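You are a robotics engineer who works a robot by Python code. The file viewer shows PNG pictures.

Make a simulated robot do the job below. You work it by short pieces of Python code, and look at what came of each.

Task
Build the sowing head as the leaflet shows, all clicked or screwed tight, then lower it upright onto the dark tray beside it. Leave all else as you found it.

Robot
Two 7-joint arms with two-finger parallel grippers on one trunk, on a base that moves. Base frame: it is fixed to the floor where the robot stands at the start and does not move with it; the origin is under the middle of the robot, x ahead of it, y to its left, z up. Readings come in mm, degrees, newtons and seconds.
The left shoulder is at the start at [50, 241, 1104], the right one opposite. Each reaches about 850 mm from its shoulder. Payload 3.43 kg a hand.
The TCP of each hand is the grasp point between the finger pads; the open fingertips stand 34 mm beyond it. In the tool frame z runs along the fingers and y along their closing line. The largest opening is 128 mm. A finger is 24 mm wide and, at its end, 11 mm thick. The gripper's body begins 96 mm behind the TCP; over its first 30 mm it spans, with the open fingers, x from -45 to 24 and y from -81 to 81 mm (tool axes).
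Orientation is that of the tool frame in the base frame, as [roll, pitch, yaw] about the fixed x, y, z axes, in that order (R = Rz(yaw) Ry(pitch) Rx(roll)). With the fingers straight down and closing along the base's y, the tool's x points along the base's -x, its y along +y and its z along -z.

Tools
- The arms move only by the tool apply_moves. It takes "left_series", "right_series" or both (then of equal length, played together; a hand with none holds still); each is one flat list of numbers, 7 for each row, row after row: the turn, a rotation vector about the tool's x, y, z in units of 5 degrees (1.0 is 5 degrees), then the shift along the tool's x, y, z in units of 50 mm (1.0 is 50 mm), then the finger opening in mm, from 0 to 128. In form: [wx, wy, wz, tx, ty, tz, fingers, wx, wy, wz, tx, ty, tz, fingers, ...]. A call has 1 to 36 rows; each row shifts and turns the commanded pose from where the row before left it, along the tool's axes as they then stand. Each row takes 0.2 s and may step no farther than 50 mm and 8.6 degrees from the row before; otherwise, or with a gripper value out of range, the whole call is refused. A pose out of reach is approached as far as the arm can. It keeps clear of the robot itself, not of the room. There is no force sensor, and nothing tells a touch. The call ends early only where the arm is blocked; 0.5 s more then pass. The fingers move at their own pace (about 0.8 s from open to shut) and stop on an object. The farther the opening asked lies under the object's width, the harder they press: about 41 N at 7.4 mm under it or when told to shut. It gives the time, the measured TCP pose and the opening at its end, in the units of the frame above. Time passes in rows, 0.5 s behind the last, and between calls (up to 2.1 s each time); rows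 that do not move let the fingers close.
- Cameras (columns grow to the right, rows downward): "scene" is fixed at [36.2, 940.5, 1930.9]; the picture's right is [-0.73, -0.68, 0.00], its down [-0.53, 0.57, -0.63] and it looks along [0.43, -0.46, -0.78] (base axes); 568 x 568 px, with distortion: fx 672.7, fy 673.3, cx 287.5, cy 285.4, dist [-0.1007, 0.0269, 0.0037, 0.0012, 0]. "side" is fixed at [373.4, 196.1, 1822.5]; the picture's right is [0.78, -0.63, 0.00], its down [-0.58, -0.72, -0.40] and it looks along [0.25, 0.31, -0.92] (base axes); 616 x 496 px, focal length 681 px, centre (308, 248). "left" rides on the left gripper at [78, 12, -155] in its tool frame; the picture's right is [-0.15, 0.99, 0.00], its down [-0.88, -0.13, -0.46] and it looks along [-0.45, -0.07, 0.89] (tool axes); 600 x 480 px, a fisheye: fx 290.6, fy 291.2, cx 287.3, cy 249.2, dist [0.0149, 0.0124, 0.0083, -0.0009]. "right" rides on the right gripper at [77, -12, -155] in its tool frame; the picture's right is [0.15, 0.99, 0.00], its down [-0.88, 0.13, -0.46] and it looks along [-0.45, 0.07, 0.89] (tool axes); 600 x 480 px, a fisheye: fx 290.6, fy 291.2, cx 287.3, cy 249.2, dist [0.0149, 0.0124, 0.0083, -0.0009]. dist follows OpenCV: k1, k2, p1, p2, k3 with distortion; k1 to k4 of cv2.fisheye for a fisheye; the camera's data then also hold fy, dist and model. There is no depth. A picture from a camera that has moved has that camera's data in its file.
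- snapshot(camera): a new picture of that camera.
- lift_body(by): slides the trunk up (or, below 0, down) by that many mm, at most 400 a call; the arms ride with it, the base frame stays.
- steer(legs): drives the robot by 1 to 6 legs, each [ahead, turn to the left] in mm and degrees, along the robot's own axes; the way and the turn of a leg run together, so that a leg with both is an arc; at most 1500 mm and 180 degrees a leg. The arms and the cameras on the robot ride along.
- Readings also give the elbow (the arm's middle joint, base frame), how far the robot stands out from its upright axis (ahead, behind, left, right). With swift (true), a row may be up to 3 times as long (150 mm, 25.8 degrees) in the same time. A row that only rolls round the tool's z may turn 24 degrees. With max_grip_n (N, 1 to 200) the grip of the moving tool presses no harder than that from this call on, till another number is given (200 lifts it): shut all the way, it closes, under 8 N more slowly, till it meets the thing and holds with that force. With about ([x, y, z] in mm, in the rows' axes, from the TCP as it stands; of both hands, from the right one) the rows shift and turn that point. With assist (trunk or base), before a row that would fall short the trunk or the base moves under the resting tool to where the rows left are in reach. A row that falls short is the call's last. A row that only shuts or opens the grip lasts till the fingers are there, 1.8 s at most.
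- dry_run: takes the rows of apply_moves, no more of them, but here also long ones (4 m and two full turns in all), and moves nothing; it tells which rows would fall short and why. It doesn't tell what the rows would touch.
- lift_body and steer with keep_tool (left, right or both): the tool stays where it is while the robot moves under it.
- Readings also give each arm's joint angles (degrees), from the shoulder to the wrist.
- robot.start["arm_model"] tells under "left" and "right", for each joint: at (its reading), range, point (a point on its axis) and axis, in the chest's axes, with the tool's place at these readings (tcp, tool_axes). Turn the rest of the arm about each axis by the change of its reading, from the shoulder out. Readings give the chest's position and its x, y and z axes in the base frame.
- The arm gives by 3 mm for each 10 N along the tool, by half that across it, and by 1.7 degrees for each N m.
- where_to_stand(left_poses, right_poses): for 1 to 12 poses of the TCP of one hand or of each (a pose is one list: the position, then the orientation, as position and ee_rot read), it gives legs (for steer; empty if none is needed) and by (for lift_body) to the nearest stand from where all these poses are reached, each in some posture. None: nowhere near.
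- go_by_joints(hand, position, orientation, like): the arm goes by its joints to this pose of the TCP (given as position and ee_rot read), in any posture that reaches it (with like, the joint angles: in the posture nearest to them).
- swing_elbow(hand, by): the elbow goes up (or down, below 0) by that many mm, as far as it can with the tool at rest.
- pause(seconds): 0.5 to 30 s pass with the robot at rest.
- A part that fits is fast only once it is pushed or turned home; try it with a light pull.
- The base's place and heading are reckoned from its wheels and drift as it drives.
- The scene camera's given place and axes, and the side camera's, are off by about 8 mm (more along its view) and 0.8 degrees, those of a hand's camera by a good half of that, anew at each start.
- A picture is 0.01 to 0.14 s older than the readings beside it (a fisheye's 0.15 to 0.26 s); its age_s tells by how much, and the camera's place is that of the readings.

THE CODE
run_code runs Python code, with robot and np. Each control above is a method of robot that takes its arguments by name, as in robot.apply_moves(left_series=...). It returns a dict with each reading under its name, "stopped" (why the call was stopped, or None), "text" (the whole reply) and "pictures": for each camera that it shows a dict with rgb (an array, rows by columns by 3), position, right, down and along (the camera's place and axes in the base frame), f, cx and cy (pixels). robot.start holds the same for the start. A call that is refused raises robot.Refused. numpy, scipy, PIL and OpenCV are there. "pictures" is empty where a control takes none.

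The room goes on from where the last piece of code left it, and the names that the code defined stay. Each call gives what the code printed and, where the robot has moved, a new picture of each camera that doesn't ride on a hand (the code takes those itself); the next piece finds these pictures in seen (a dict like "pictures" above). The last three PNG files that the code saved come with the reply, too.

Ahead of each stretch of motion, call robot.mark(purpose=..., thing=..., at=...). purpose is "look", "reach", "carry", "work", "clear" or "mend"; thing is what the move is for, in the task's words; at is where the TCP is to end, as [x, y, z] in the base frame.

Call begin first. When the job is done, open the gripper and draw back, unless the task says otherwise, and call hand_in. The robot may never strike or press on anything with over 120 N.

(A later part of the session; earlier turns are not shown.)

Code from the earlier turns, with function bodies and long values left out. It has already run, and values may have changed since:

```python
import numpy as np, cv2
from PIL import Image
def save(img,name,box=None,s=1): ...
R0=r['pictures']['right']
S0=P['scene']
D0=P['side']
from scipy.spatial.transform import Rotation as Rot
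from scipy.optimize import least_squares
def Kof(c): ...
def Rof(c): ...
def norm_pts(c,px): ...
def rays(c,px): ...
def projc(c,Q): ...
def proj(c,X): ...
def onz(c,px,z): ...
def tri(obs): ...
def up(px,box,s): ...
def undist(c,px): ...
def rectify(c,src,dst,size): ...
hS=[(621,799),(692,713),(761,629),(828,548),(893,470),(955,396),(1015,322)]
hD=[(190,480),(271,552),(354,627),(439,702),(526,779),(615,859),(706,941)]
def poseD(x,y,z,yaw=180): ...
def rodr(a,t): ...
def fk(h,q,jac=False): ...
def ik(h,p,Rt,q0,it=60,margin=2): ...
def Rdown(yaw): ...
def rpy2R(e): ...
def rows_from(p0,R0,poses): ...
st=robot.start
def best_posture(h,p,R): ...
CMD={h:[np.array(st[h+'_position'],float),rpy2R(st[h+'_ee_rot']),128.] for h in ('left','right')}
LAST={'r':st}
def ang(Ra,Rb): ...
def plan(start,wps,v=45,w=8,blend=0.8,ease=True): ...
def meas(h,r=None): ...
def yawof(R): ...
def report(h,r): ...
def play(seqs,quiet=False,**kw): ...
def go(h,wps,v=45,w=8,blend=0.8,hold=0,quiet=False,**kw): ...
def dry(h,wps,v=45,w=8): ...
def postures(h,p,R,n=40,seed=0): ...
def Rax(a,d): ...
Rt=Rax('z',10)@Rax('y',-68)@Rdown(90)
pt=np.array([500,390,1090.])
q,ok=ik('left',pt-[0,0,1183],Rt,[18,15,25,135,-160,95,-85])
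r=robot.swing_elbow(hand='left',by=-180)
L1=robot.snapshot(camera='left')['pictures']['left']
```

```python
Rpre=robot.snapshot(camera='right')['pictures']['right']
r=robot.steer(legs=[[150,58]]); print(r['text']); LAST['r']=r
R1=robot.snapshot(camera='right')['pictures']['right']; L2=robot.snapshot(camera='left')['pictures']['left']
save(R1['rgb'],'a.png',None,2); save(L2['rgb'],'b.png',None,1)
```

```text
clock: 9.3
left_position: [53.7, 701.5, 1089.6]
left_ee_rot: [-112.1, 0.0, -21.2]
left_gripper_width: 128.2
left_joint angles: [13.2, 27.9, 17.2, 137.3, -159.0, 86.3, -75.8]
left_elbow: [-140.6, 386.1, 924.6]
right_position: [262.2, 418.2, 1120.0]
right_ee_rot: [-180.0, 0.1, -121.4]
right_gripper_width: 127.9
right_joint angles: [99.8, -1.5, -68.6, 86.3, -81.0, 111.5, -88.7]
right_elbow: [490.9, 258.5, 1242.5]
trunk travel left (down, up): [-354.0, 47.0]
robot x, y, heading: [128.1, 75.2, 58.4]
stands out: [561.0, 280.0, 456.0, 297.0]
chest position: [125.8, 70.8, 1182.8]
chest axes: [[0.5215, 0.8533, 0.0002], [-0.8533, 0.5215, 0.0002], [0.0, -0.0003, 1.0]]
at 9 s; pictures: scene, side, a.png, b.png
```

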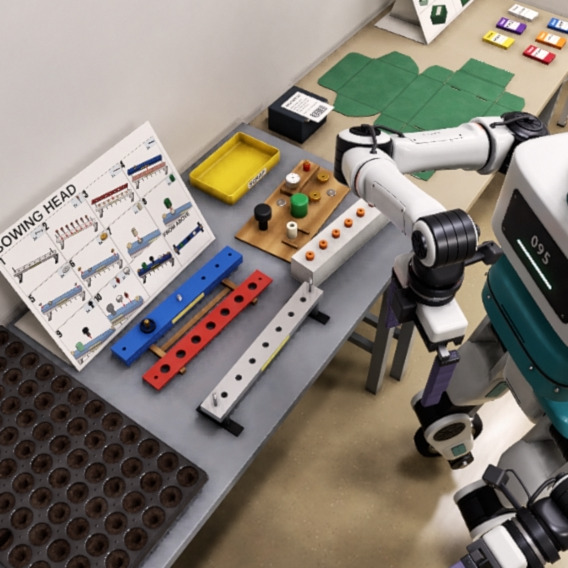

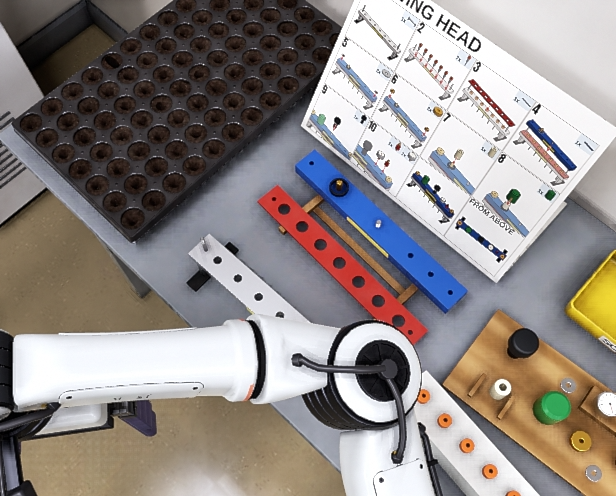

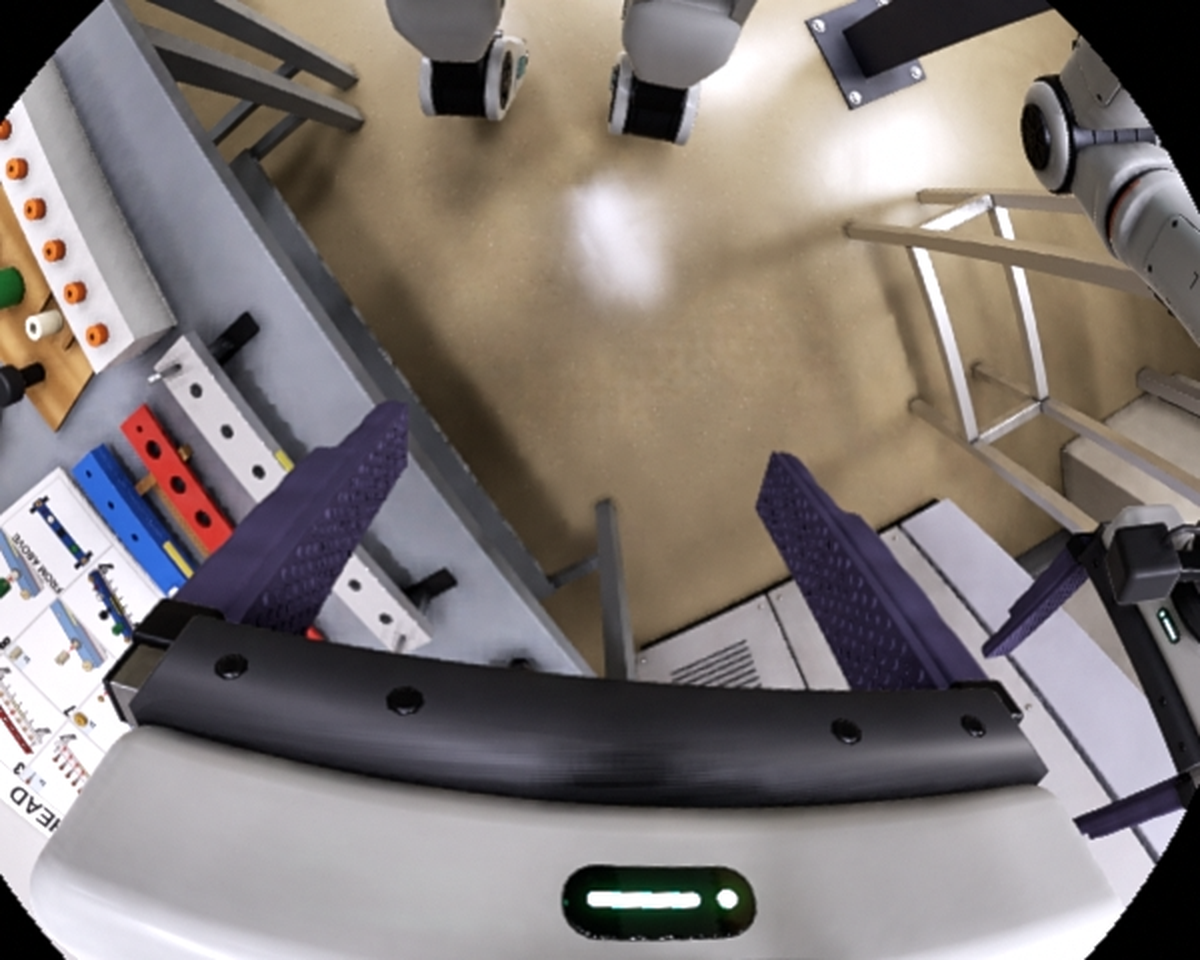

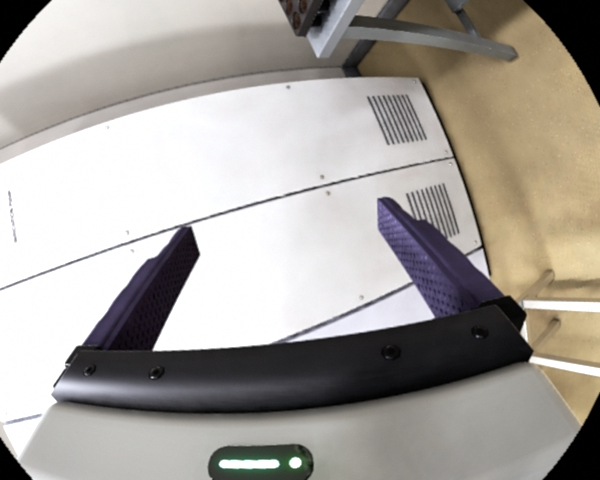

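```python
print('stand feet',onz(R1,[(424,115),(460,98),(456,203),(487,185)],0))
print('post',onz(R1,[(421,16),(434,38),(403,12),(427,55),(464,39)],0))
print('post edges', [onz(R1,[(523,4)],z) for z in (400,600,700)])
print('stand leg at heights',[onz(R1,[(570,140)],z) for z in (500,600,700)])
print('edge',onz(R1,[(75,20),(170,180),(290,335)],825))
```

```text
stand feet [[-341.9  567.9    0. ]
 [-552.4  541.     0. ]
 [-409.7 1043.8    0. ]
 [-617.1 1011.8    0. ]]
post [[-485.5  135.5    0. ]
 [-510.1  245.4    0. ]
 [-408.4   99.7    0. ]
 [-447.1  311.9    0. ]
 [-665.9  280.     0. ]]
post edges [array([[-680.7,  220.2,  400. ]]), array([[-472.2,  249. ,  600. ]]), array([[-367.9,  263.4,  700. ]])]
stand leg at heights [array([[-697.9,  705.3,  500. ]]), array([[-577.9,  659. ,  600. ]]), array([[-458. ,  612.7,  700. ]])]
edge [[480.6  26.7 825. ]
 [450.8 365.6 825. ]
 [396.7 750.5 825. ]]
at 9 s; pictures: none, as the robot has not moved
```

```python
r=robot.steer(legs=[[15,24],[306,0],[58,-73.8]]); print(r['text']); LAST['r']=r
R2=robot.snapshot(camera='right')['pictures']['right']; L3=robot.snapshot(camera='left')['pictures']['left']
save(R2['rgb'],'a.png',None,2); save(L3['rgb'],'b.png',None,2)
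```

```text
clock: 16.0
left_position: [648.2, 888.9, 1090.2]
left_ee_rot: [-112.2, 0.1, -71.4]
left_gripper_width: 128.2
left_joint angles: [13.3, 28.1, 16.9, 137.4, -159.3, 86.5, -75.3]
left_elbow: [283.6, 838.2, 923.1]
right_position: [562.9, 547.6, 1120.1]
right_ee_rot: [180.0, 0.1, -171.8]
right_gripper_width: 127.9
right_joint angles: [99.8, -1.5, -68.6, 86.2, -81.0, 111.4, -88.6]
right_elbow: [589.0, 273.5, 1241.2]
trunk travel left (down, up): [-354.0, 47.0]
robot x, y, heading: [209.4, 426.6, 8.4]
stands out: [561.0, 280.0, 457.0, 297.0]
chest position: [208.2, 431.3, 1182.4]
chest axes: [[0.9897, 0.1428, 0.0002], [-0.1428, 0.9897, -0.0001], [-0.0002, 0.0001, 1.0]]
at 16 s; pictures: scene, side, a.png, b.png
```

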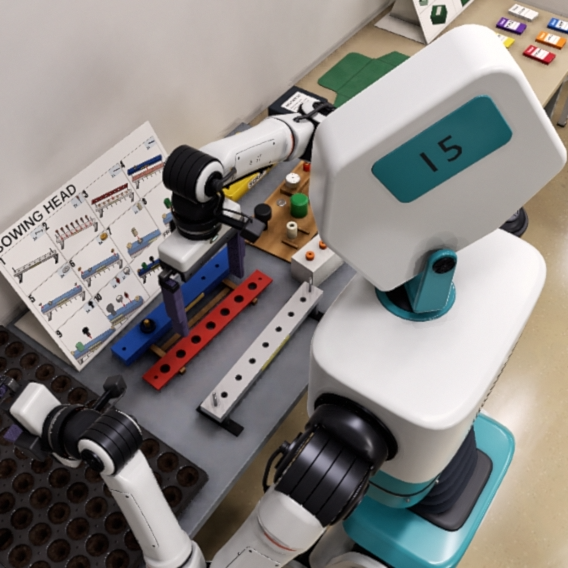

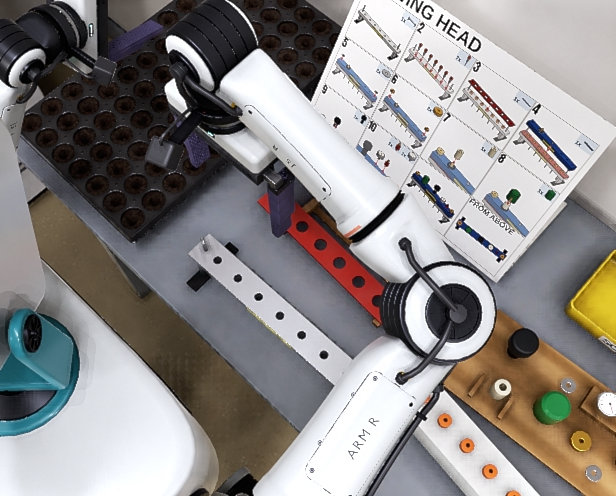

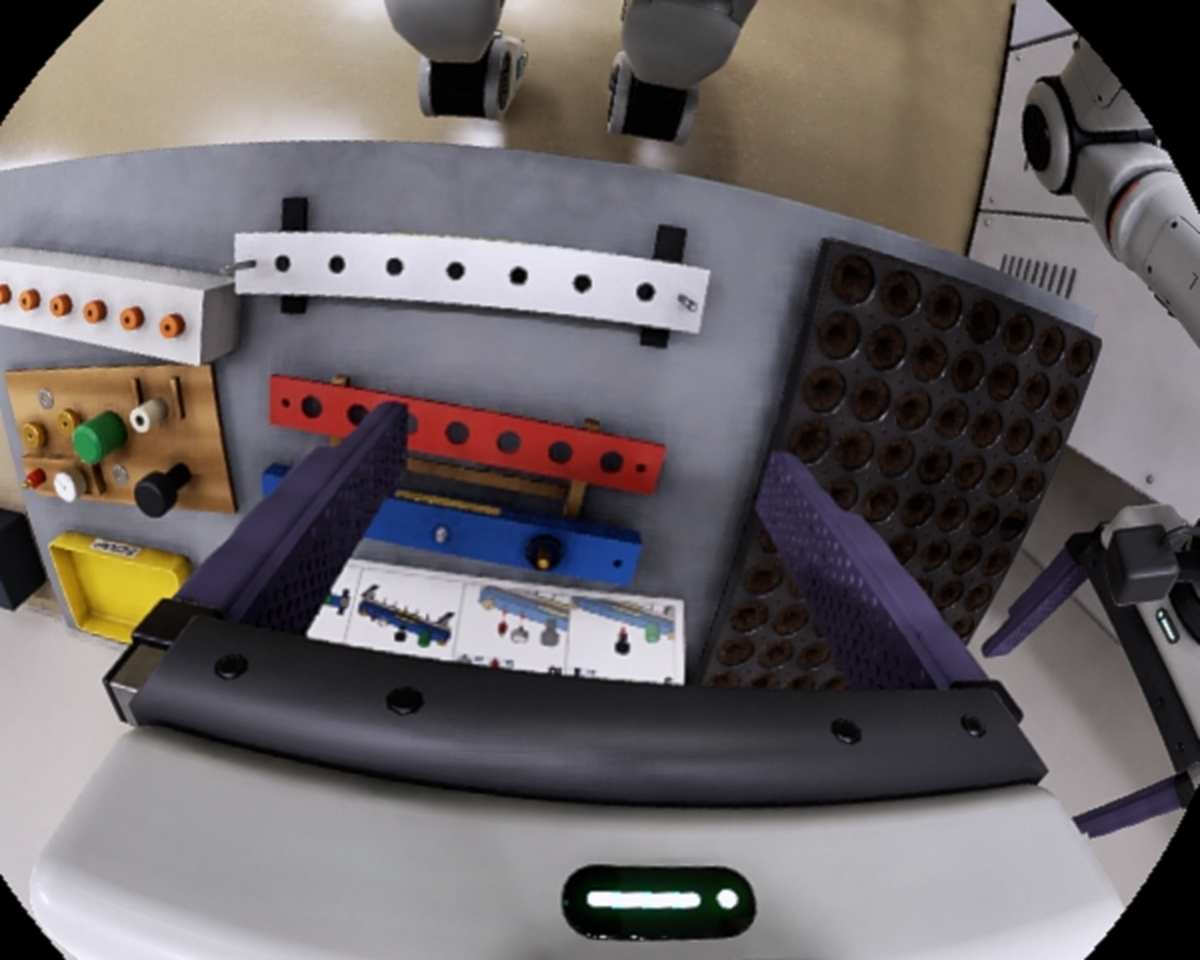

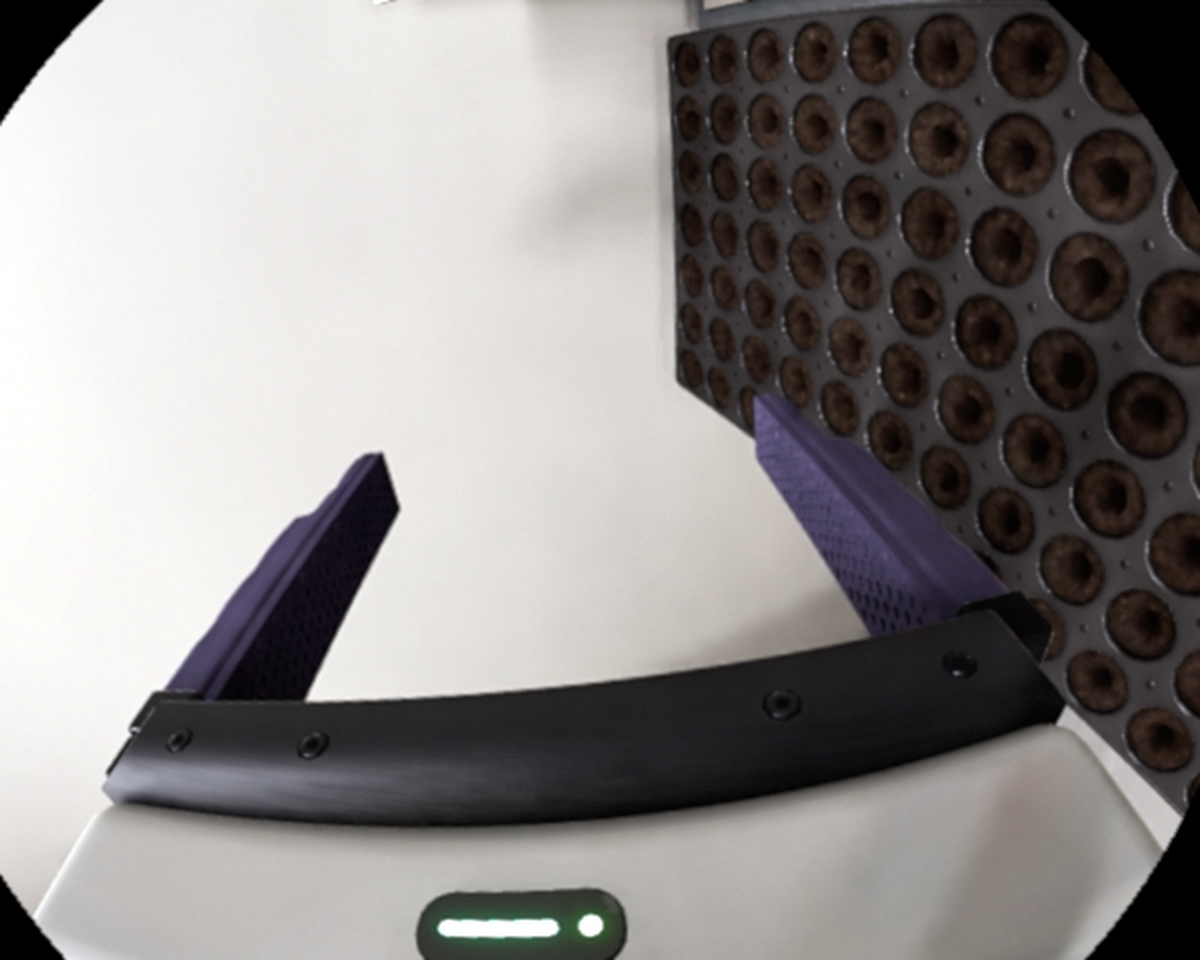

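```python
def mount(c,p,R): return R.T@(c['position']-p), R.T@Rof(c)
for c,(p,R) in [(R0,meas('right',st)),(R2,meas('right'))]:
    t,M=mount(c,p,R); print(np.round(t,2).tolist(),np.round(M.T,4).tolist())
r=robot.snapshot(camera='right'); print({k:v for k,v in r.items() if k!='pictures'}); print(r['pictures']['right']['position'],R2['position'])
from scipy.ndimage import map_coordinates, gaussian_filter1d
def sample(img,px):
    return np.stack([map_coordinates(img[...,k].astype(np.float32),[px[:,1],px[:,0]],order=1,mode='nearest') for k in range(3)],1)
def topview(c,cen,half,res=0.25,yaw=8.6,z=None):
    """ortho view of plane z; up = +u (away from robot), right = -v"""
    hx,hy=(half,half) if np.isscalar(half) else half
    nx,ny=int(2*hx/res),int(2*hy/res)
    a,b=np.meshgrid((np.arange(nx)-nx/2+.5)*res,(np.arange(ny)-ny/2+.5)*res)
    cu=np.array([np.cos(np.radians(yaw)),np.sin(np.radians(yaw)),0]); cv_=np.array([-cu[1],cu[0],0])
    X=np.array(cen,float)+(-b.ravel())[:,None]*cu+(-a.ravel())[:,None]*cv_
    m=proj(c,X).astype(np.float32)
    return cv2.remap(c['rgb'],m[:,0].reshape(a.shape),m[:,1].reshape(a.shape),cv2.INTER_CUBIC)
def circfit(c,cen,rad,w=2.5,sign=0,chan=None,arc=None,fixr=False,it=3,N=48):
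    """fit a horizontal circle edge near cen. sign>0: brighter outside. chan: rgb weights"""
    cen=np.array(cen,float); r0=rad
    th=np.linspace(0,2*np.pi,N,endpoint=False) if arc is None else np.radians(np.concatenate([np.linspace(a,b,max(4,int(abs(b-a)/360*N))) for a,b in arc]))
    D=np.c_[np.cos(th),np.sin(th),0*th]
    for k in range(it):
        rs=rad+np.linspace(-w,w,41)
        X=cen+D[:,None,:]*rs[None,:,None]
        V=sample(c['rgb'],proj(c,X.reshape(-1,3))).reshape(len(th),41,3)
        dV=gaussian_filter1d(V,2.0,axis=1,order=1,mode='nearest')
        G=np.linalg.norm(dV,axis=2) if sign==0 else sign*(dV@np.array(chan if chan is not None else [.33,.34,.33]))
        G=np.clip(G,0,None); j=G.argmax(1); gm=G.max(1)
        Wt=np.clip(G-0.6*gm[:,None],0,None)*(np.abs(np.arange(41)[None]-j[:,None])<9)
        re=(Wt*rs).sum(1)/np.maximum(Wt.sum(1),1e-9); good=gm>0.3*np.median(gm)
        E=(cen+D*re[:,None])[good,:2]
        f=lambda a: np.linalg.norm(E-a[:2],axis=1)-(r0 if fixr else a[2])
        s=least_squares(f,[cen[0],cen[1],rad],loss='cauchy',f_scale=0.25)
        cen[:2]=s.x[:2]; rad=r0 if fixr else s.x[2]
        if k==0: w=max(1.6,w*0.7)
    return cen,rad,float(np.median(np.abs(s.fun)))
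hR2=np.array([(646,291),(582,283),(518,275),(456,270),(394,266),(337,264),(282,263)])/2-.25
for p in onz(R2,hR2,885): print(circfit(R2,p,6,sign=1))
save(topview(R2,(620,420,885),(330,200),0.5),'a.png')
```

```text
[78.14, -11.84, -155.87] [[0.1471, 0.9891, -0.001], [-0.8817, 0.1307, -0.4534], [-0.4483, 0.0676, 0.8913]]
[77.37, -11.54, -154.94] [[0.1462, 0.9892, -0.0008], [-0.8812, 0.1299, -0.4546], [-0.4496, 0.0671, 0.8907]]
{'stopped': None, 'text': 'taken', 'taken': ''}
[ 487.7  525.1 1274.9] [ 487.7  525.1 1274.9]
(array([518.5, 582.9, 885. ]), np.float64(6.06536291055693), 0.23997573277460882)
(array([525.3, 541.3, 885. ]), np.float64(5.833966948621319), 0.2631828066996498)
(array([532.1, 499.5, 885. ]), np.float64(5.8473857027371965), 0.20133752235393265)
(array([539.2, 457.8, 885. ]), np.float64(5.886165639885298), 0.1751240988060876)
(array([546.2, 415.7, 885. ]), np.float64(5.954259502974002), 0.1405406334973689)
(array([553.1, 374.3, 885. ]), np.float64(5.865842622832167), 0.16545884083505724)
(array([560.1, 332.5, 885. ]), np.float64(5.929924439591144), 0.1700693696982114)
at 16 s; pictures: a.png
```

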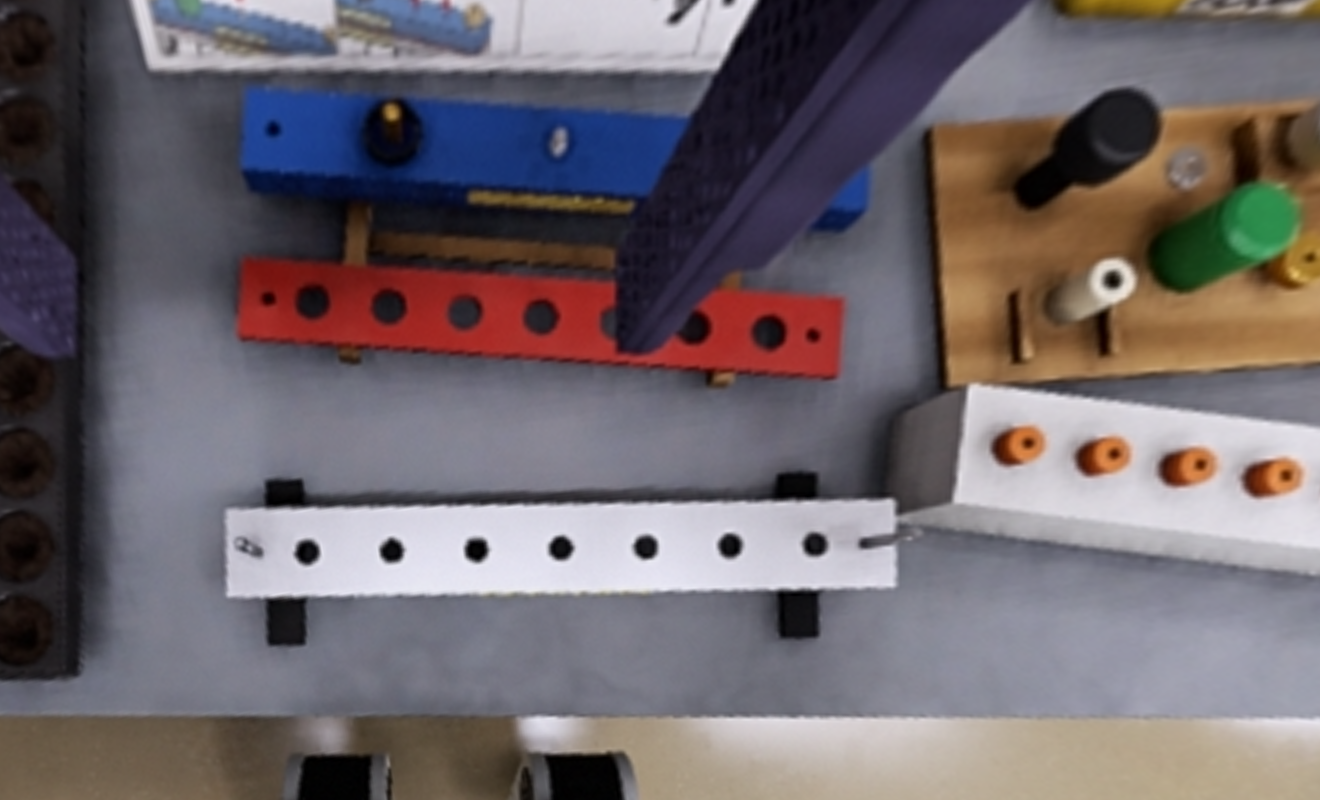

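```python
print(Rpre['position'],R0['position'],np.round(Rpre['along'],4).tolist(),np.round(R0['along'],4).tolist())
PICS={}; MS={'left':[],'right':[]}
def snap(name=None,h='right'):
    c=robot.snapshot(camera=h)['pictures'][h]
    if h in MS:
        c['tcp']=meas(h); c['g']=LAST['r'][h+'_gripper_width']; c['cmd']=(CMD[h][0].copy(),CMD[h][1].copy()); c['hand']=h
        MS[h].append(mount(c,*meas(h)))
    if name: PICS[name]=c
    return c
for h in CMD: CMD[h][0],CMD[h][1]=meas(h)
snap('A0')
YW=-81.4
robot.mark(purpose='reach',thing='needle 1',at=[619,244,925])
print(dry('right',[((585,390,1040),Rdown(-40),80),((619,244,985),Rdown(YW),40)]))
go('right',[((585,390,1040),Rdown(-40),80)]); c=snap('A1'); save(c['rgb'],'a.png',None,2)
```

```text
[ 288.5   51.2 1273.6] [ 288.5   52.3 1195. ] [0.4499, 0.0669, -0.8906] [0.4515, 0.0668, -0.8897]
every row is in reach
right t=17.9 p=[ 584.3  389.8 1039.4] err=[-0.7 -0.2 -0.6] rerr=[0.28, 0.02, -0.0] g=80.1 q=[103, 32, -86, 115, -76, 95, -48]
at 18 s; pictures: scene, side, a.png
```

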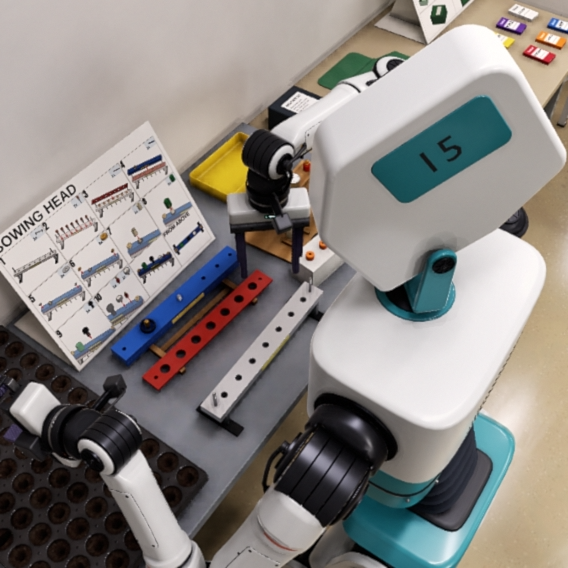

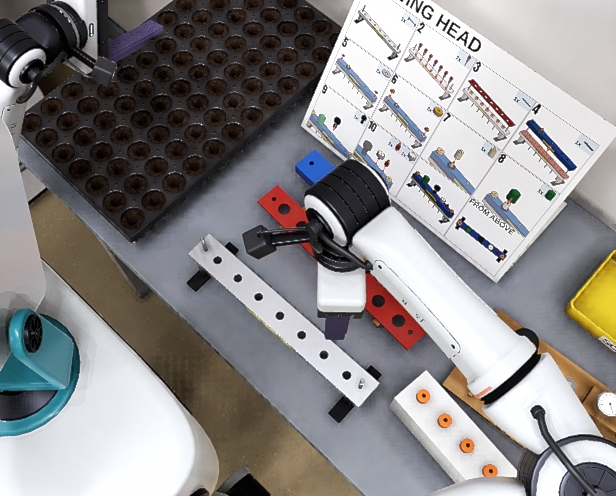

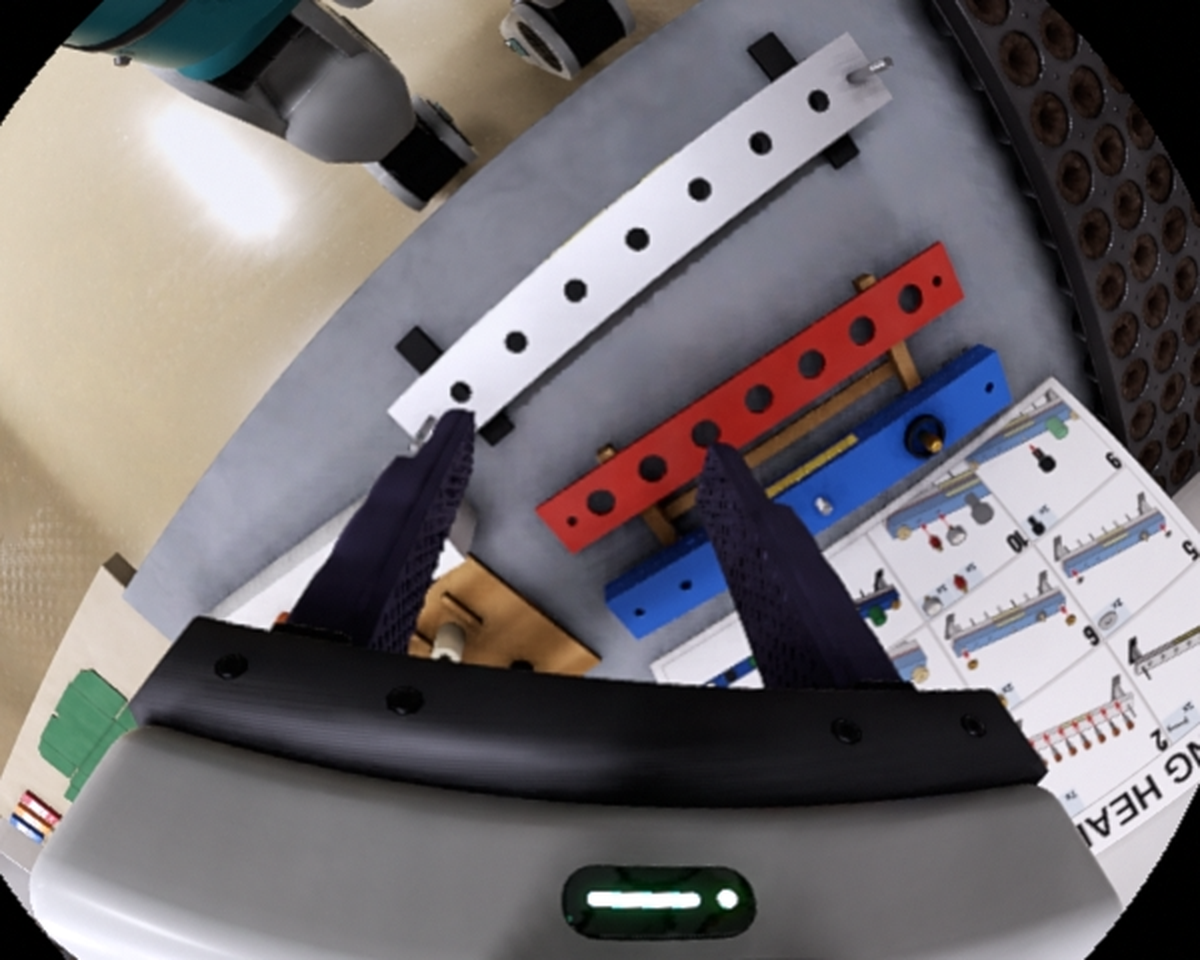

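```python
c0=PICS['A1']; c=snap('A1')
print(c0['position'],c['position'],c0['along']*1000,c['along']*1000)
g=lambda c: cv2.cvtColor(c['rgb'],cv2.COLOR_RGB2GRAY).astype(np.float32)[20:200,100:500]
print(cv2.phaseCorrelate(g(c0),g(c)))
go('right',[((619,244,985),Rdown(YW),44)]); c=snap('A2'); save(c['rgb'],'a.png',None,2)
```

```text
[ 518.   431.1 1194.2] [ 518.   431.1 1194.2] [ 387.5 -233.1 -891.9] [ 387.5 -233.1 -891.9]
((0.010157899234030765, -0.0049994822989702925), 0.9985549625820583)
right t=19.5 p=[619.8 243.5 985.6] err=[ 0.8 -0.5  0.6] rerr=[0.1, 0.01, 0.0] g=44.1 q=[98, 60, -92, 122, -84, 92, -29]
at 20 s; pictures: scene, side, a.png
```

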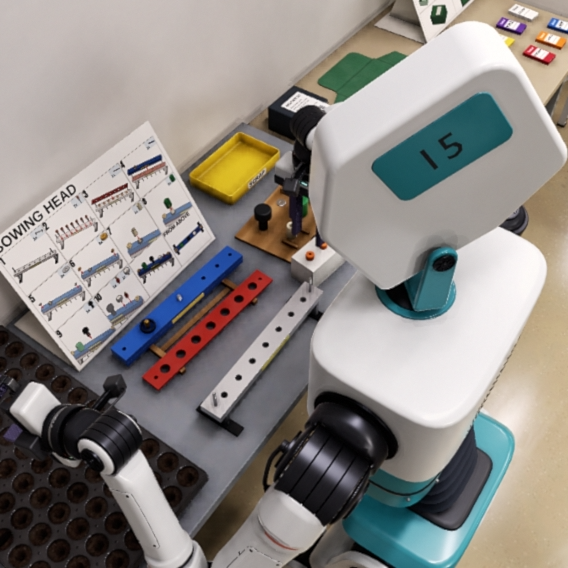

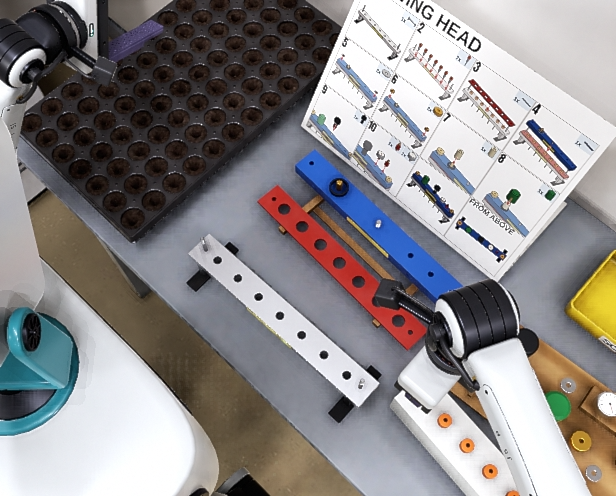

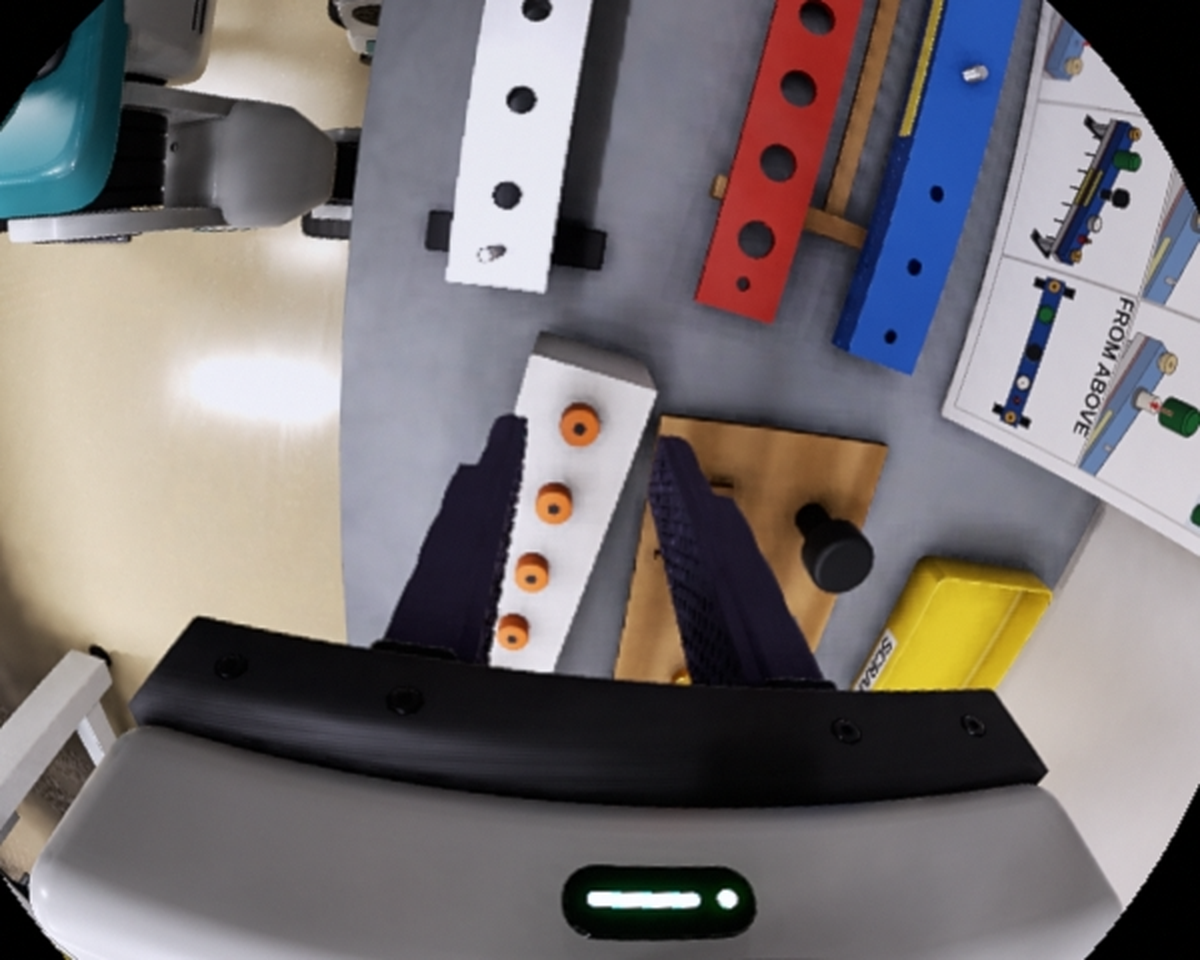

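```python
snap('A2'); MS['right'].pop()
PICS['S0']=S0; PICS['D0']=D0
h2=lambda L: np.array(L,float)/2-.25
MAP={}; RAD={}; SG={}; OBS={}
def addf(n,X,r,sign,chan=None): MAP[n]=np.array(X,float); RAD[n]=r; SG[n]=(sign,chan)
def obs(pic,n,px): OBS[(pic,n)]=np.array(px,float)
man={'A0':dict(**{f'H{i+1}':p for i,p in enumerate(hR2)},GL=h2((641,467)),GR=h2((286,402)),G1=h2((611,461)),G2=h2((560,452)),G3=h2((508,442)),G4=h2((457,433)),G7=h2((311,406)),BL=h2((617,563)),N1=h2((168,326)),N2=h2((128,319)),N3=h2((91,312)),N4=h2((56,306)),N5=h2((25,300))),
'A1':dict(**{f'H{i+1}':p for i,p in enumerate(h2([(818,100),(760,143),(699,188),(637,238),(575,290),(516,341),(461,391)]))},GL=h2((937,281)),GR=h2((572,521)),G1=h2((910,298)),G2=h2((862,330)),G3=h2((811,364)),G4=h2((759,398)),G6=h2((652,468)),G7=h2((600,502)),BL=h2((989,387)),BR=h2((639,612)),B2=h2((685,585))),
'A2':dict(H6=h2((521,99)),H7=h2((507,195)),G5=h2((798,89)),G6=h2((778,162)),G7=h2((756,239)),GR=h2((743,284)),B1=h2((936,193)),B2=h2((914,267)),BR=h2((890,336)),N1=h2((579,428)),N2=h2((553,509)),N3=h2((531,579)),N4=h2((511,638)))}
bS=(100,235);bD=(170,140)
man['S0']={**{f'H{i+1}':up(p,bS,5) for i,p in enumerate(hS)},**{k:up(p,bS,5) for k,p in dict(GL=(280,712),G1=(326,667),G2=(404,594),G3=(480,522),G4=(553,452),G5=(625,384),G6=(694,319),G7=(762,256),GR=(801,219),BL=(121,569),B1=(517,215),B2=(586,154),BR=(650,97)).items()},**{k:up(p,(180,120),5) for k,p in dict(N1=(650,671),N2=(716,614),N3=(780,560),N4=(843,505),N5=(902,453),N6=(961,403),N7=(1019,354)).items()}}
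man['D0']={**{f'H{i+1}':up(p,bD,4) for i,p in enumerate(hD)},**{k:up(p,bD,4) for k,p in dict(GL=(416,236),G1=(456,276),G2=(528,346),G3=(602,418),G4=(677,491),G5=(754,567),G6=(833,643),G7=(914,722),GR=(961,769),BL=(566,92),B1=(962,461),B2=(1043,536),BR=(1121,609)).items()},**{k:up(p,(380,280),5) for k,p in dict(N1=(219,579),N2=(327,700),N3=(439,826),N4=(554,956)).items()}}
spec={'H':(885,6,1,None),'G':(841,9,1,[1,-.5,-.5]),'B':(858,4,1,[0,0,1]),'N':(898,2.4,1,[1,0,0])}
for pic,d in man.items():
    c=PICS[pic]
    for n,px in d.items():
        z,r,sg,ch=spec[n[0]]
        if n in('GL','GR'): r=3.6
        X=onz(c,px,z)[0]
        if n not in MAP: addf(n,X,r,sg,ch)
        X2,r2,e=circfit(c,X,r,w=min(2.5,r*0.8),sign=sg,chan=ch)
        p2=proj(c,X2)[0]; ok=np.linalg.norm(p2-px)<0.8
        obs(pic,n,p2 if ok else px)
        if pic in('A1','A2') or not ok: print(pic,n,np.round(r2,2),np.round(e,2),np.round(p2-px,2).tolist())
print([np.round(m[0],2).tolist() for m in MS['right']])
```

```text
A0 N2 2.33 0.35 [-0.61, 0.55]
A1 H1 6.15 0.1 [0.19, 0.29]
A1 H2 6.13 0.1 [0.19, -0.06]
A1 H3 6.06 0.08 [0.07, 0.48]
A1 H4 6.1 0.1 [0.1, 0.41]
A1 H5 5.99 0.13 [-0.11, 0.13]
A1 H6 5.86 0.14 [-0.22, 0.38]
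A1 H7 6.02 0.16 [-0.4, 0.49]
A1 GL 2.45 0.16 [-0.23, -0.06]
A1 GR 2.84 0.17 [-0.24, -0.55]
A1 G1 9.36 0.18 [-0.21, 0.14]
A1 G2 9.13 0.18 [-0.37, 0.02]
A1 G3 9.32 0.18 [-0.19, -0.24]
A1 G4 9.25 0.27 [-0.43, 0.11]
A1 G6 9.35 0.22 [-0.05, -0.01]
A1 G7 9.22 0.22 [0.32, -0.21]
A1 BL 3.49 0.31 [0.11, -0.12]
A1 BR 2.86 0.19 [0.19, 0.15]
A1 B2 3.72 0.18 [0.63, 0.05]
A2 H6 6.13 0.09 [-0.12, 0.2]
A2 H7 6.05 0.14 [-0.33, -0.03]
A2 G5 9.52 0.11 [-0.08, -0.38]
A2 G6 9.44 0.13 [-0.38, 0.48]
A2 G7 9.57 0.1 [-0.26, 0.17]
A2 GR 3.1 0.21 [-0.34, -0.24]
A2 B1 4.28 0.09 [0.25, 0.23]
A2 B2 4.24 0.17 [-0.04, -0.03]
A2 BR 3.62 0.16 [-0.02, 0.31]
A2 N1 2.62 0.08 [0.05, 0.45]
A2 N2 2.47 0.11 [-0.11, 0.18]
A2 N3 2.54 0.08 [-0.17, 0.14]
A2 N4 2.28 0.15 [0.23, 0.27]
[[77.37, -11.54, -154.94], [77.88, -10.44, -154.57], [77.88, -10.44, -154.57], [79.4, -12.31, -154.06]]
at 20 s; pictures: none, as the robot has not moved
```

```python
def gam(img,g=0.5): return (255*(img/255.)**g).astype(np.uint8)
def tile(items,name,cols=None):
    ims=[]
    for img,box,s in items:
        im=Image.fromarray(img).crop(box); ims.append(im.resize((im.width*s,im.height*s),Image.BICUBIC))
    cols=cols or len(ims); w=max(i.width for i in ims); h=max(i.height for i in ims)
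    out=Image.new('RGB',(w*cols,h*((len(ims)+cols-1)//cols)))
    for k,i in enumerate(ims): out.paste(i,((k%cols)*w,(k//cols)*h))
    out.save(name)
tile([(gam(R0['rgb'],.6),(170,190,230,250),10),(gam(R0['rgb'],.6),(360,210,420,270),10),(gam(PICS['A2']['rgb'],.6),(230,195,290,255),10),(gam(PICS['A2']['rgb'],.6),(310,205,370,265),10)],'a.png',2)
TN=np.array([77.4,-11.7,-154.9]); RN=Rot.from_matrix([m[1] for m in MS['right']]).mean().as_matrix(); print(np.round(RN.T,4).tolist())
for g_ in (128,44):
  for sy in(-1,1):
    print(g_,sy,projc(R0,(np.array([[12,sy*g_/2,34],[-12,sy*g_/2,34],[12,sy*(g_/2+11),34]])-TN)@RN).tolist())
```

```text
[[0.1467, 0.9892, -0.0003], [-0.8809, 0.1305, -0.4549], [-0.4499, 0.067, 0.8906]]
128 -1 [[198.99371051717776, 198.55738129943484], [198.14052284722533, 229.93970666332558], [184.18072511826858, 196.91267839471698]]
128 1 [[377.67528853621286, 223.60676146567465], [369.1412920847901, 252.80416578234446], [391.32674297388047, 225.9195664143906]]
44 -1 [[258.3122215486897, 205.80416435355247], [254.7564666300291, 237.32195695507394], [242.48559119567238, 203.7671366318118]]
44 1 [[321.40790440225345, 214.67600044188055], [315.0107479649418, 245.38282289411455], [336.6900249107361, 217.00609150451072]]
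at 20 s; pictures: a.png
```

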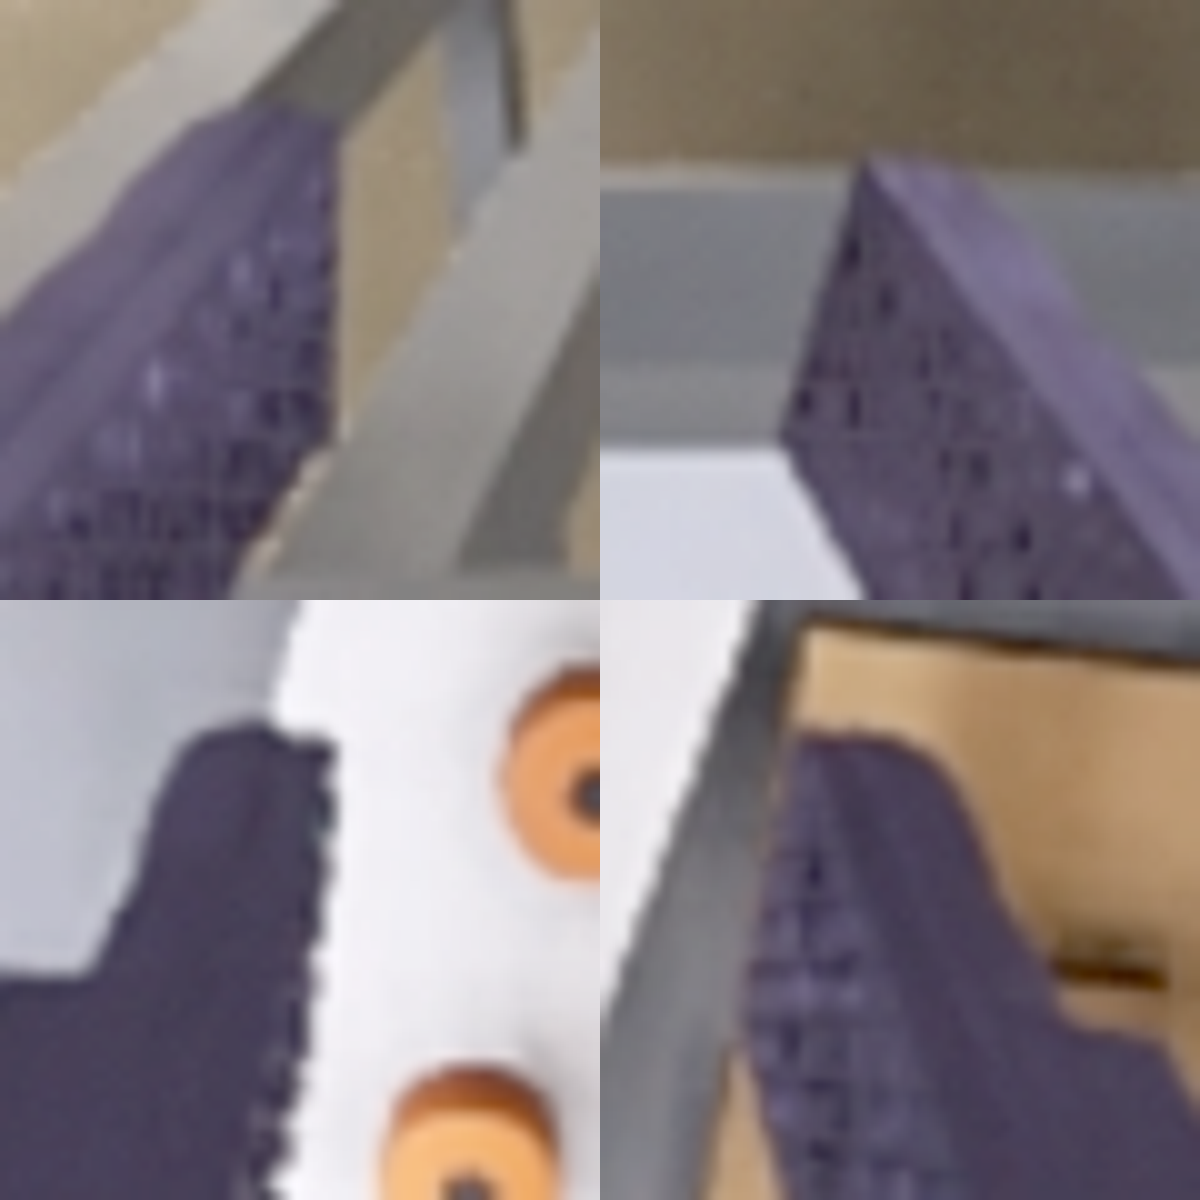

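```python
FING=[(128,-1,1,(203.6,201.6)),(128,-1,-1,(203.0,232.3)),(128,1,1,(386.2,224.8)),(128,1,-1,(377.5,253.0)),(44,-1,1,(263.3,208.6)),(44,1,1,(329.3,217.3)),(44,1,-1,(323.8,246.5))]
rv=lambda v: Rot.from_rotvec(np.radians(v)).as_matrix()
lg=lambda M: Rot.from_matrix(M).as_rotvec(degrees=True)
MT={'t':TN.copy(),'R':RN.copy()}
def camat(c,p,R,t=None,M=None):
    t=MT['t'] if t is None else t; M=MT['R'] if M is None else M
    d=dict(c); Rc=R@M; d.update(position=p+R@t,right=Rc[:,0],down=Rc[:,1],along=Rc[:,2]); d['P']=(p,R); return d
def prior_pose(c):
    p1,R1=c['tcp']; R2_=Rof(c)@RN.T; p2=c['position']-R1@TN
    return (p1+p2)/2, R1@rv(lg(R1.T@R2_)/2)
CAL={}
def BA(pics,extra=None,verbose=True,sig=0.25):
    names=sorted({n for (p,n) in OBS if p in pics}); names=[n for n in names if sum((p,n) in OBS for p in pics)>=2]
    pri={p:(prior_pose(PICS[p]) if 'tcp' in PICS[p] else (np.array(PICS[p]['position']),Rof(PICS[p]))) for p in pics}
    ob={p:[n for n in names if (p,n) in OBS] for p in pics}
    x0=np.r_[np.zeros(9),np.zeros(6*len(pics)),np.concatenate([MAP[n] for n in names])]
    def un(x):
        t=TN+x[:3]; M=RN@rv(x[3:6]); X=dict(zip(names,x[9+6*len(pics):].reshape(-1,3))); C={}
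        for i,p in enumerate(pics):
            d=x[9+6*i:15+6*i]; pp=pri[p][0]+d[:3]; RR=rv(d[3:])@pri[p][1]
            C[p]=(pp+RR@t,RR@M,pp,RR) if 'tcp' in PICS[p] else (pp,RR,pp,RR)
        return t,M,X,C
    def f(x,parts=False):
        t,M,X,C=un(x); out=[x[:3]/3,x[3:6]/0.35,[x[6]/1.0,x[7]/0.7,x[8]/0.7]]; pr={}
        for i,p in enumerate(pics):
            d=x[9+6*i:15+6*i]
            out+= [d[:3]/0.45,d[3:]/0.06] if 'tcp' in PICS[p] else [d[:3]/10,d[3:]/0.8]
            e=projc(PICS[p],(np.array([X[n] for n in ob[p]])-C[p][0])@C[p][1])-np.array([OBS[(p,n)] for n in ob[p]]); pr[p]=e
            out.append(e.ravel()/sig)
        Q=np.array([[sx*(11.3+x[6]),sy*(g_/2+x[8]),34+x[7]] for g_,sy,sx,_ in FING])
        e=projc(R0,(Q-t)@M)-np.array([a[3] for a in FING]); pr['f']=e; out.append(e.ravel()/0.6)
        for grp in ('H','N'):
            zz=np.array([X[n][2] for n in names if n[0]==grp and n[1:].isdigit()])
            if len(zz): out.append((zz-zz.mean())/0.1)
        if extra: out.append(extra(X,C))
        return pr if parts else np.concatenate(out)
    s=least_squares(f,x0,loss='soft_l1',f_scale=1.5)
    t,M,X,C=un(s.x); MT['t'],MT['R']=t,M; MAP.update(X)
    for p in pics:
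        d=dict(PICS[p]); Rc=C[p][1]; d.update(position=C[p][0],right=Rc[:,0],down=Rc[:,1],along=Rc[:,2]); d['P']=(C[p][2],C[p][3]); CAL[p]=d
    cov=np.linalg.pinv(s.jac.T@s.jac); sd=np.sqrt(np.diag(cov))
    if verbose:
        pr=f(s.x,True)
        print('mount',np.round(s.x[:9],2).tolist(),'sd',np.round(sd[:9],2).tolist())
        for i,p in enumerate(pics): print(p,np.round(s.x[9+6*i:15+6*i],2).tolist(),'rms',np.round(np.sqrt((pr[p]**2).mean()),2))
        print('fing',np.round(pr['f'],1).tolist())
    return dict(zip(names,sd[9+6*len(pics):].reshape(-1,3)))
sd=BA(['A0','A1','A2','S0','D0'])
for n in sd: print(n,MAP[n],sd[n])
```

```text
mount [0.31, -3.27, 1.5, 0.02, -0.53, 0.69, 0.21, -0.02, 0.96] sd [0.61, 0.53, 1.31, 0.1, 0.13, 0.12, 0.19, 0.68, 0.33]
A0 [-0.15, 0.04, 0.15, -0.01, 0.02, -0.04] rms 0.12
A1 [0.16, -1.14, 0.11, -0.02, -0.06, -0.07] rms 0.11
A2 [-0.02, 0.87, -0.31, 0.03, 0.02, 1.11] rms 0.09
S0 [2.35, 6.92, 8.82, -0.07, 0.46, -0.75] rms 0.1
D0 [4.35, -4.68, 5.38, -0.14, -0.16, -0.23] rms 0.1
fing [[0.0, 0.2], [0.1, -0.2], [-0.5, 0.4], [0.1, 0.3], [0.2, -0.1], [0.4, -0.3], [-0.2, 0.0]]
B1 [761.6 407.  851.4] [1.2 0.9 2.3]
B2 [764.7 364.7 851.4] [1.2 1.  2.3]
BL [745.8 631.7 851.6] [1.6 0.9 2.4]
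BR [767.4 324.1 851.5] [1.2 1.1 2.3]
G1 [664.1 601.4 831.7] [1.2 0.7 2.4]
G2 [667.2 558.6 831.3] [1.1 0.7 2.4]
G3 [670.1 515.5 831.6] [1.1 0.7 2.4]
G4 [672.7 472.3 832.2] [1.  0.7 2.4]
G5 [676.2 429.3 831.3] [0.9 0.8 2.3]
G6 [678.9 386.2 831.9] [0.9 0.8 2.3]
G7 [681.9 343.2 831.8] [0.8 0.9 2.3]
GL [662.6 626.4 832.3] [1.3 0.8 2.4]
GR [683.5 318.3 831.9] [0.8 1.  2.3]
H1 [520.2 579.1 876.1] [0.8 0.7 2. ]
H2 [526.5 536.5 876.1] [0.7 0.6 2. ]
H3 [532.8 493.8 876.1] [0.6 0.5 2. ]
H4 [539.4 451.1 876.1] [0.6 0.5 2. ]
H5 [545.8 408.3 876.1] [0.5 0.6 2. ]
H6 [552.2 365.7 876.1] [0.5 0.7 2. ]
H7 [558.6 322.9 876.2] [0.5 0.8 2. ]
N1 [619.5 233.1 890.8] [0.6 1.1 2. ]
N2 [619.8 190.5 890.8] [0.6 1.3 2. ]
N3 [620.3 147.6 890.9] [0.6 1.5 2. ]
N4 [620.6 104.9 890.9] [0.7 1.6 2. ]
N5 [621.2  61.5 890.9] [0.9 1.9 2. ]
at 20 s; pictures: none, as the robot has not moved
```

```python
for m in MS['right']: print(np.round(lg(m[1]@RN.T),3).tolist())
print(LAST['r']['text'])
def chest(r=None):
    r=r or LAST['r']; return np.array(r['chest position']),np.array(r['chest axes']).T
pc,Rc=chest(); p,R=fk('right',LAST['r']['right_joint angles']); print(pc+Rc@p, yawof(Rc@R))
for k in ('A0','A1','A2'):
    c=camat(PICS[k],*prior_pose(PICS[k]),TN,RN)
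    a=onz(c,OBS[(k,'H6')],880)[0]; b=onz(c,OBS[(k,'H7')],880)[0]; g7=onz(c,OBS[(k,'G7')],836)[0]; gr=onz(c,OBS[(k,'GR')],836)[0]
    print(k,a,b,g7,gr,np.degrees(np.arctan2(*(g7-b)[[1,0]])),np.linalg.norm((g7-b)[:2]))
```

```text
[-0.02, 0.022, 0.029]
[-0.004, 0.005, -0.033]
[-0.004, 0.005, -0.033]
[0.029, -0.032, 0.037]
clock: 19.5
left_position: [648.7, 888.8, 1090.2]
left_ee_rot: [-112.2, 0.1, -71.5]
left_gripper_width: 128.2
left_joint angles: [12.7, 27.9, 17.0, 137.4, -159.5, 85.9, -75.5]
left_elbow: [280.0, 837.9, 925.9]
right_position: [619.8, 243.5, 985.6]
right_ee_rot: [-180.0, -0.1, 98.6]
right_gripper_width: 44.1
right_joint angles: [97.9, 59.9, -92.1, 121.7, -84.0, 91.9, -28.6]
right_elbow: [498.3, -31.0, 1210.2]
right joints allow a turn about the tool's z of: [200.0, -140.0]
trunk travel left (down, up): [-354.0, 47.0]
robot x, y, heading: [209.4, 426.6, 8.4]
stands out: [561.0, 280.0, 456.0, 560.0]
chest position: [209.6, 431.4, 1184.8]
chest axes: [[0.9898, 0.1425, -0.0001], [-0.1425, 0.9898, -0.0001], [0.0001, 0.0001, 1.0]]
[620.4 243.9 984.1] -81.37935342667313
A0 [554.1 372.2 880. ] [561.2 329.9 880. ] [683.1 351.9 836. ] [685.4 327.2 836. ] 10.257015002240001 123.82374956362366
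A1 [555.4 370.8 880. ] [562.4 328.3 880. ] [684.5 350.7 836. ] [686.2 325.9 836. ] 10.399913598422055 124.12940955592292
A2 [558.3 365.3 880. ] [564.4 323.  880. ] [687.  342.5 836. ] [688.6 317.8 836. ] 9.012743901109067 124.18115885227955
at 20 s; pictures: none, as the robot has not moved
```

```python
L4=robot.snapshot(camera='left')['pictures']['left']
def flow(c1,c2,mask=None,n=60):
    g1=cv2.cvtColor(c1['rgb'],cv2.COLOR_RGB2GRAY); g2=cv2.cvtColor(c2['rgb'],cv2.COLOR_RGB2GRAY)
    p=cv2.goodFeaturesToTrack(g1,n,0.02,8,mask=mask); q,s,e=cv2.calcOpticalFlowPyrLK(g1,g2,p,None,winSize=(21,21))
    return p[s[:,0]==1,0],q[s[:,0]==1,0]
m=np.zeros((480,600),np.uint8); m[10:190,340:540]=255
p,q=flow(L3,L4,m); print(np.round(np.median(q-p,0),2).tolist(),np.round((q-p).std(0),2).tolist())
print(L3['position'],L4['position'],L3['along']*1000,L4['along']*1000)
print(np.round(np.median(onz(L4,q,860)-onz(L3,p,860),0),2))
print(yawof(PICS['A0']['tcp'][1]),yawof(PICS['A1']['tcp'][1]),yawof(PICS['A2']['tcp'][1]))
```

```text
[0.12999999523162842, 0.11999999731779099] [0.3100000023841858, 0.3499999940395355]
[ 532.2  769.9 1137.7] [ 532.5  769.9 1137.6] [ 661.8  697.5 -274.8] [ 662.5  696.9 -274.7]
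[ 0.  -0.1  0. ]
8.199999999999978 -40.000000000000014 -81.4
at 20 s; pictures: none, as the robot has not moved
```

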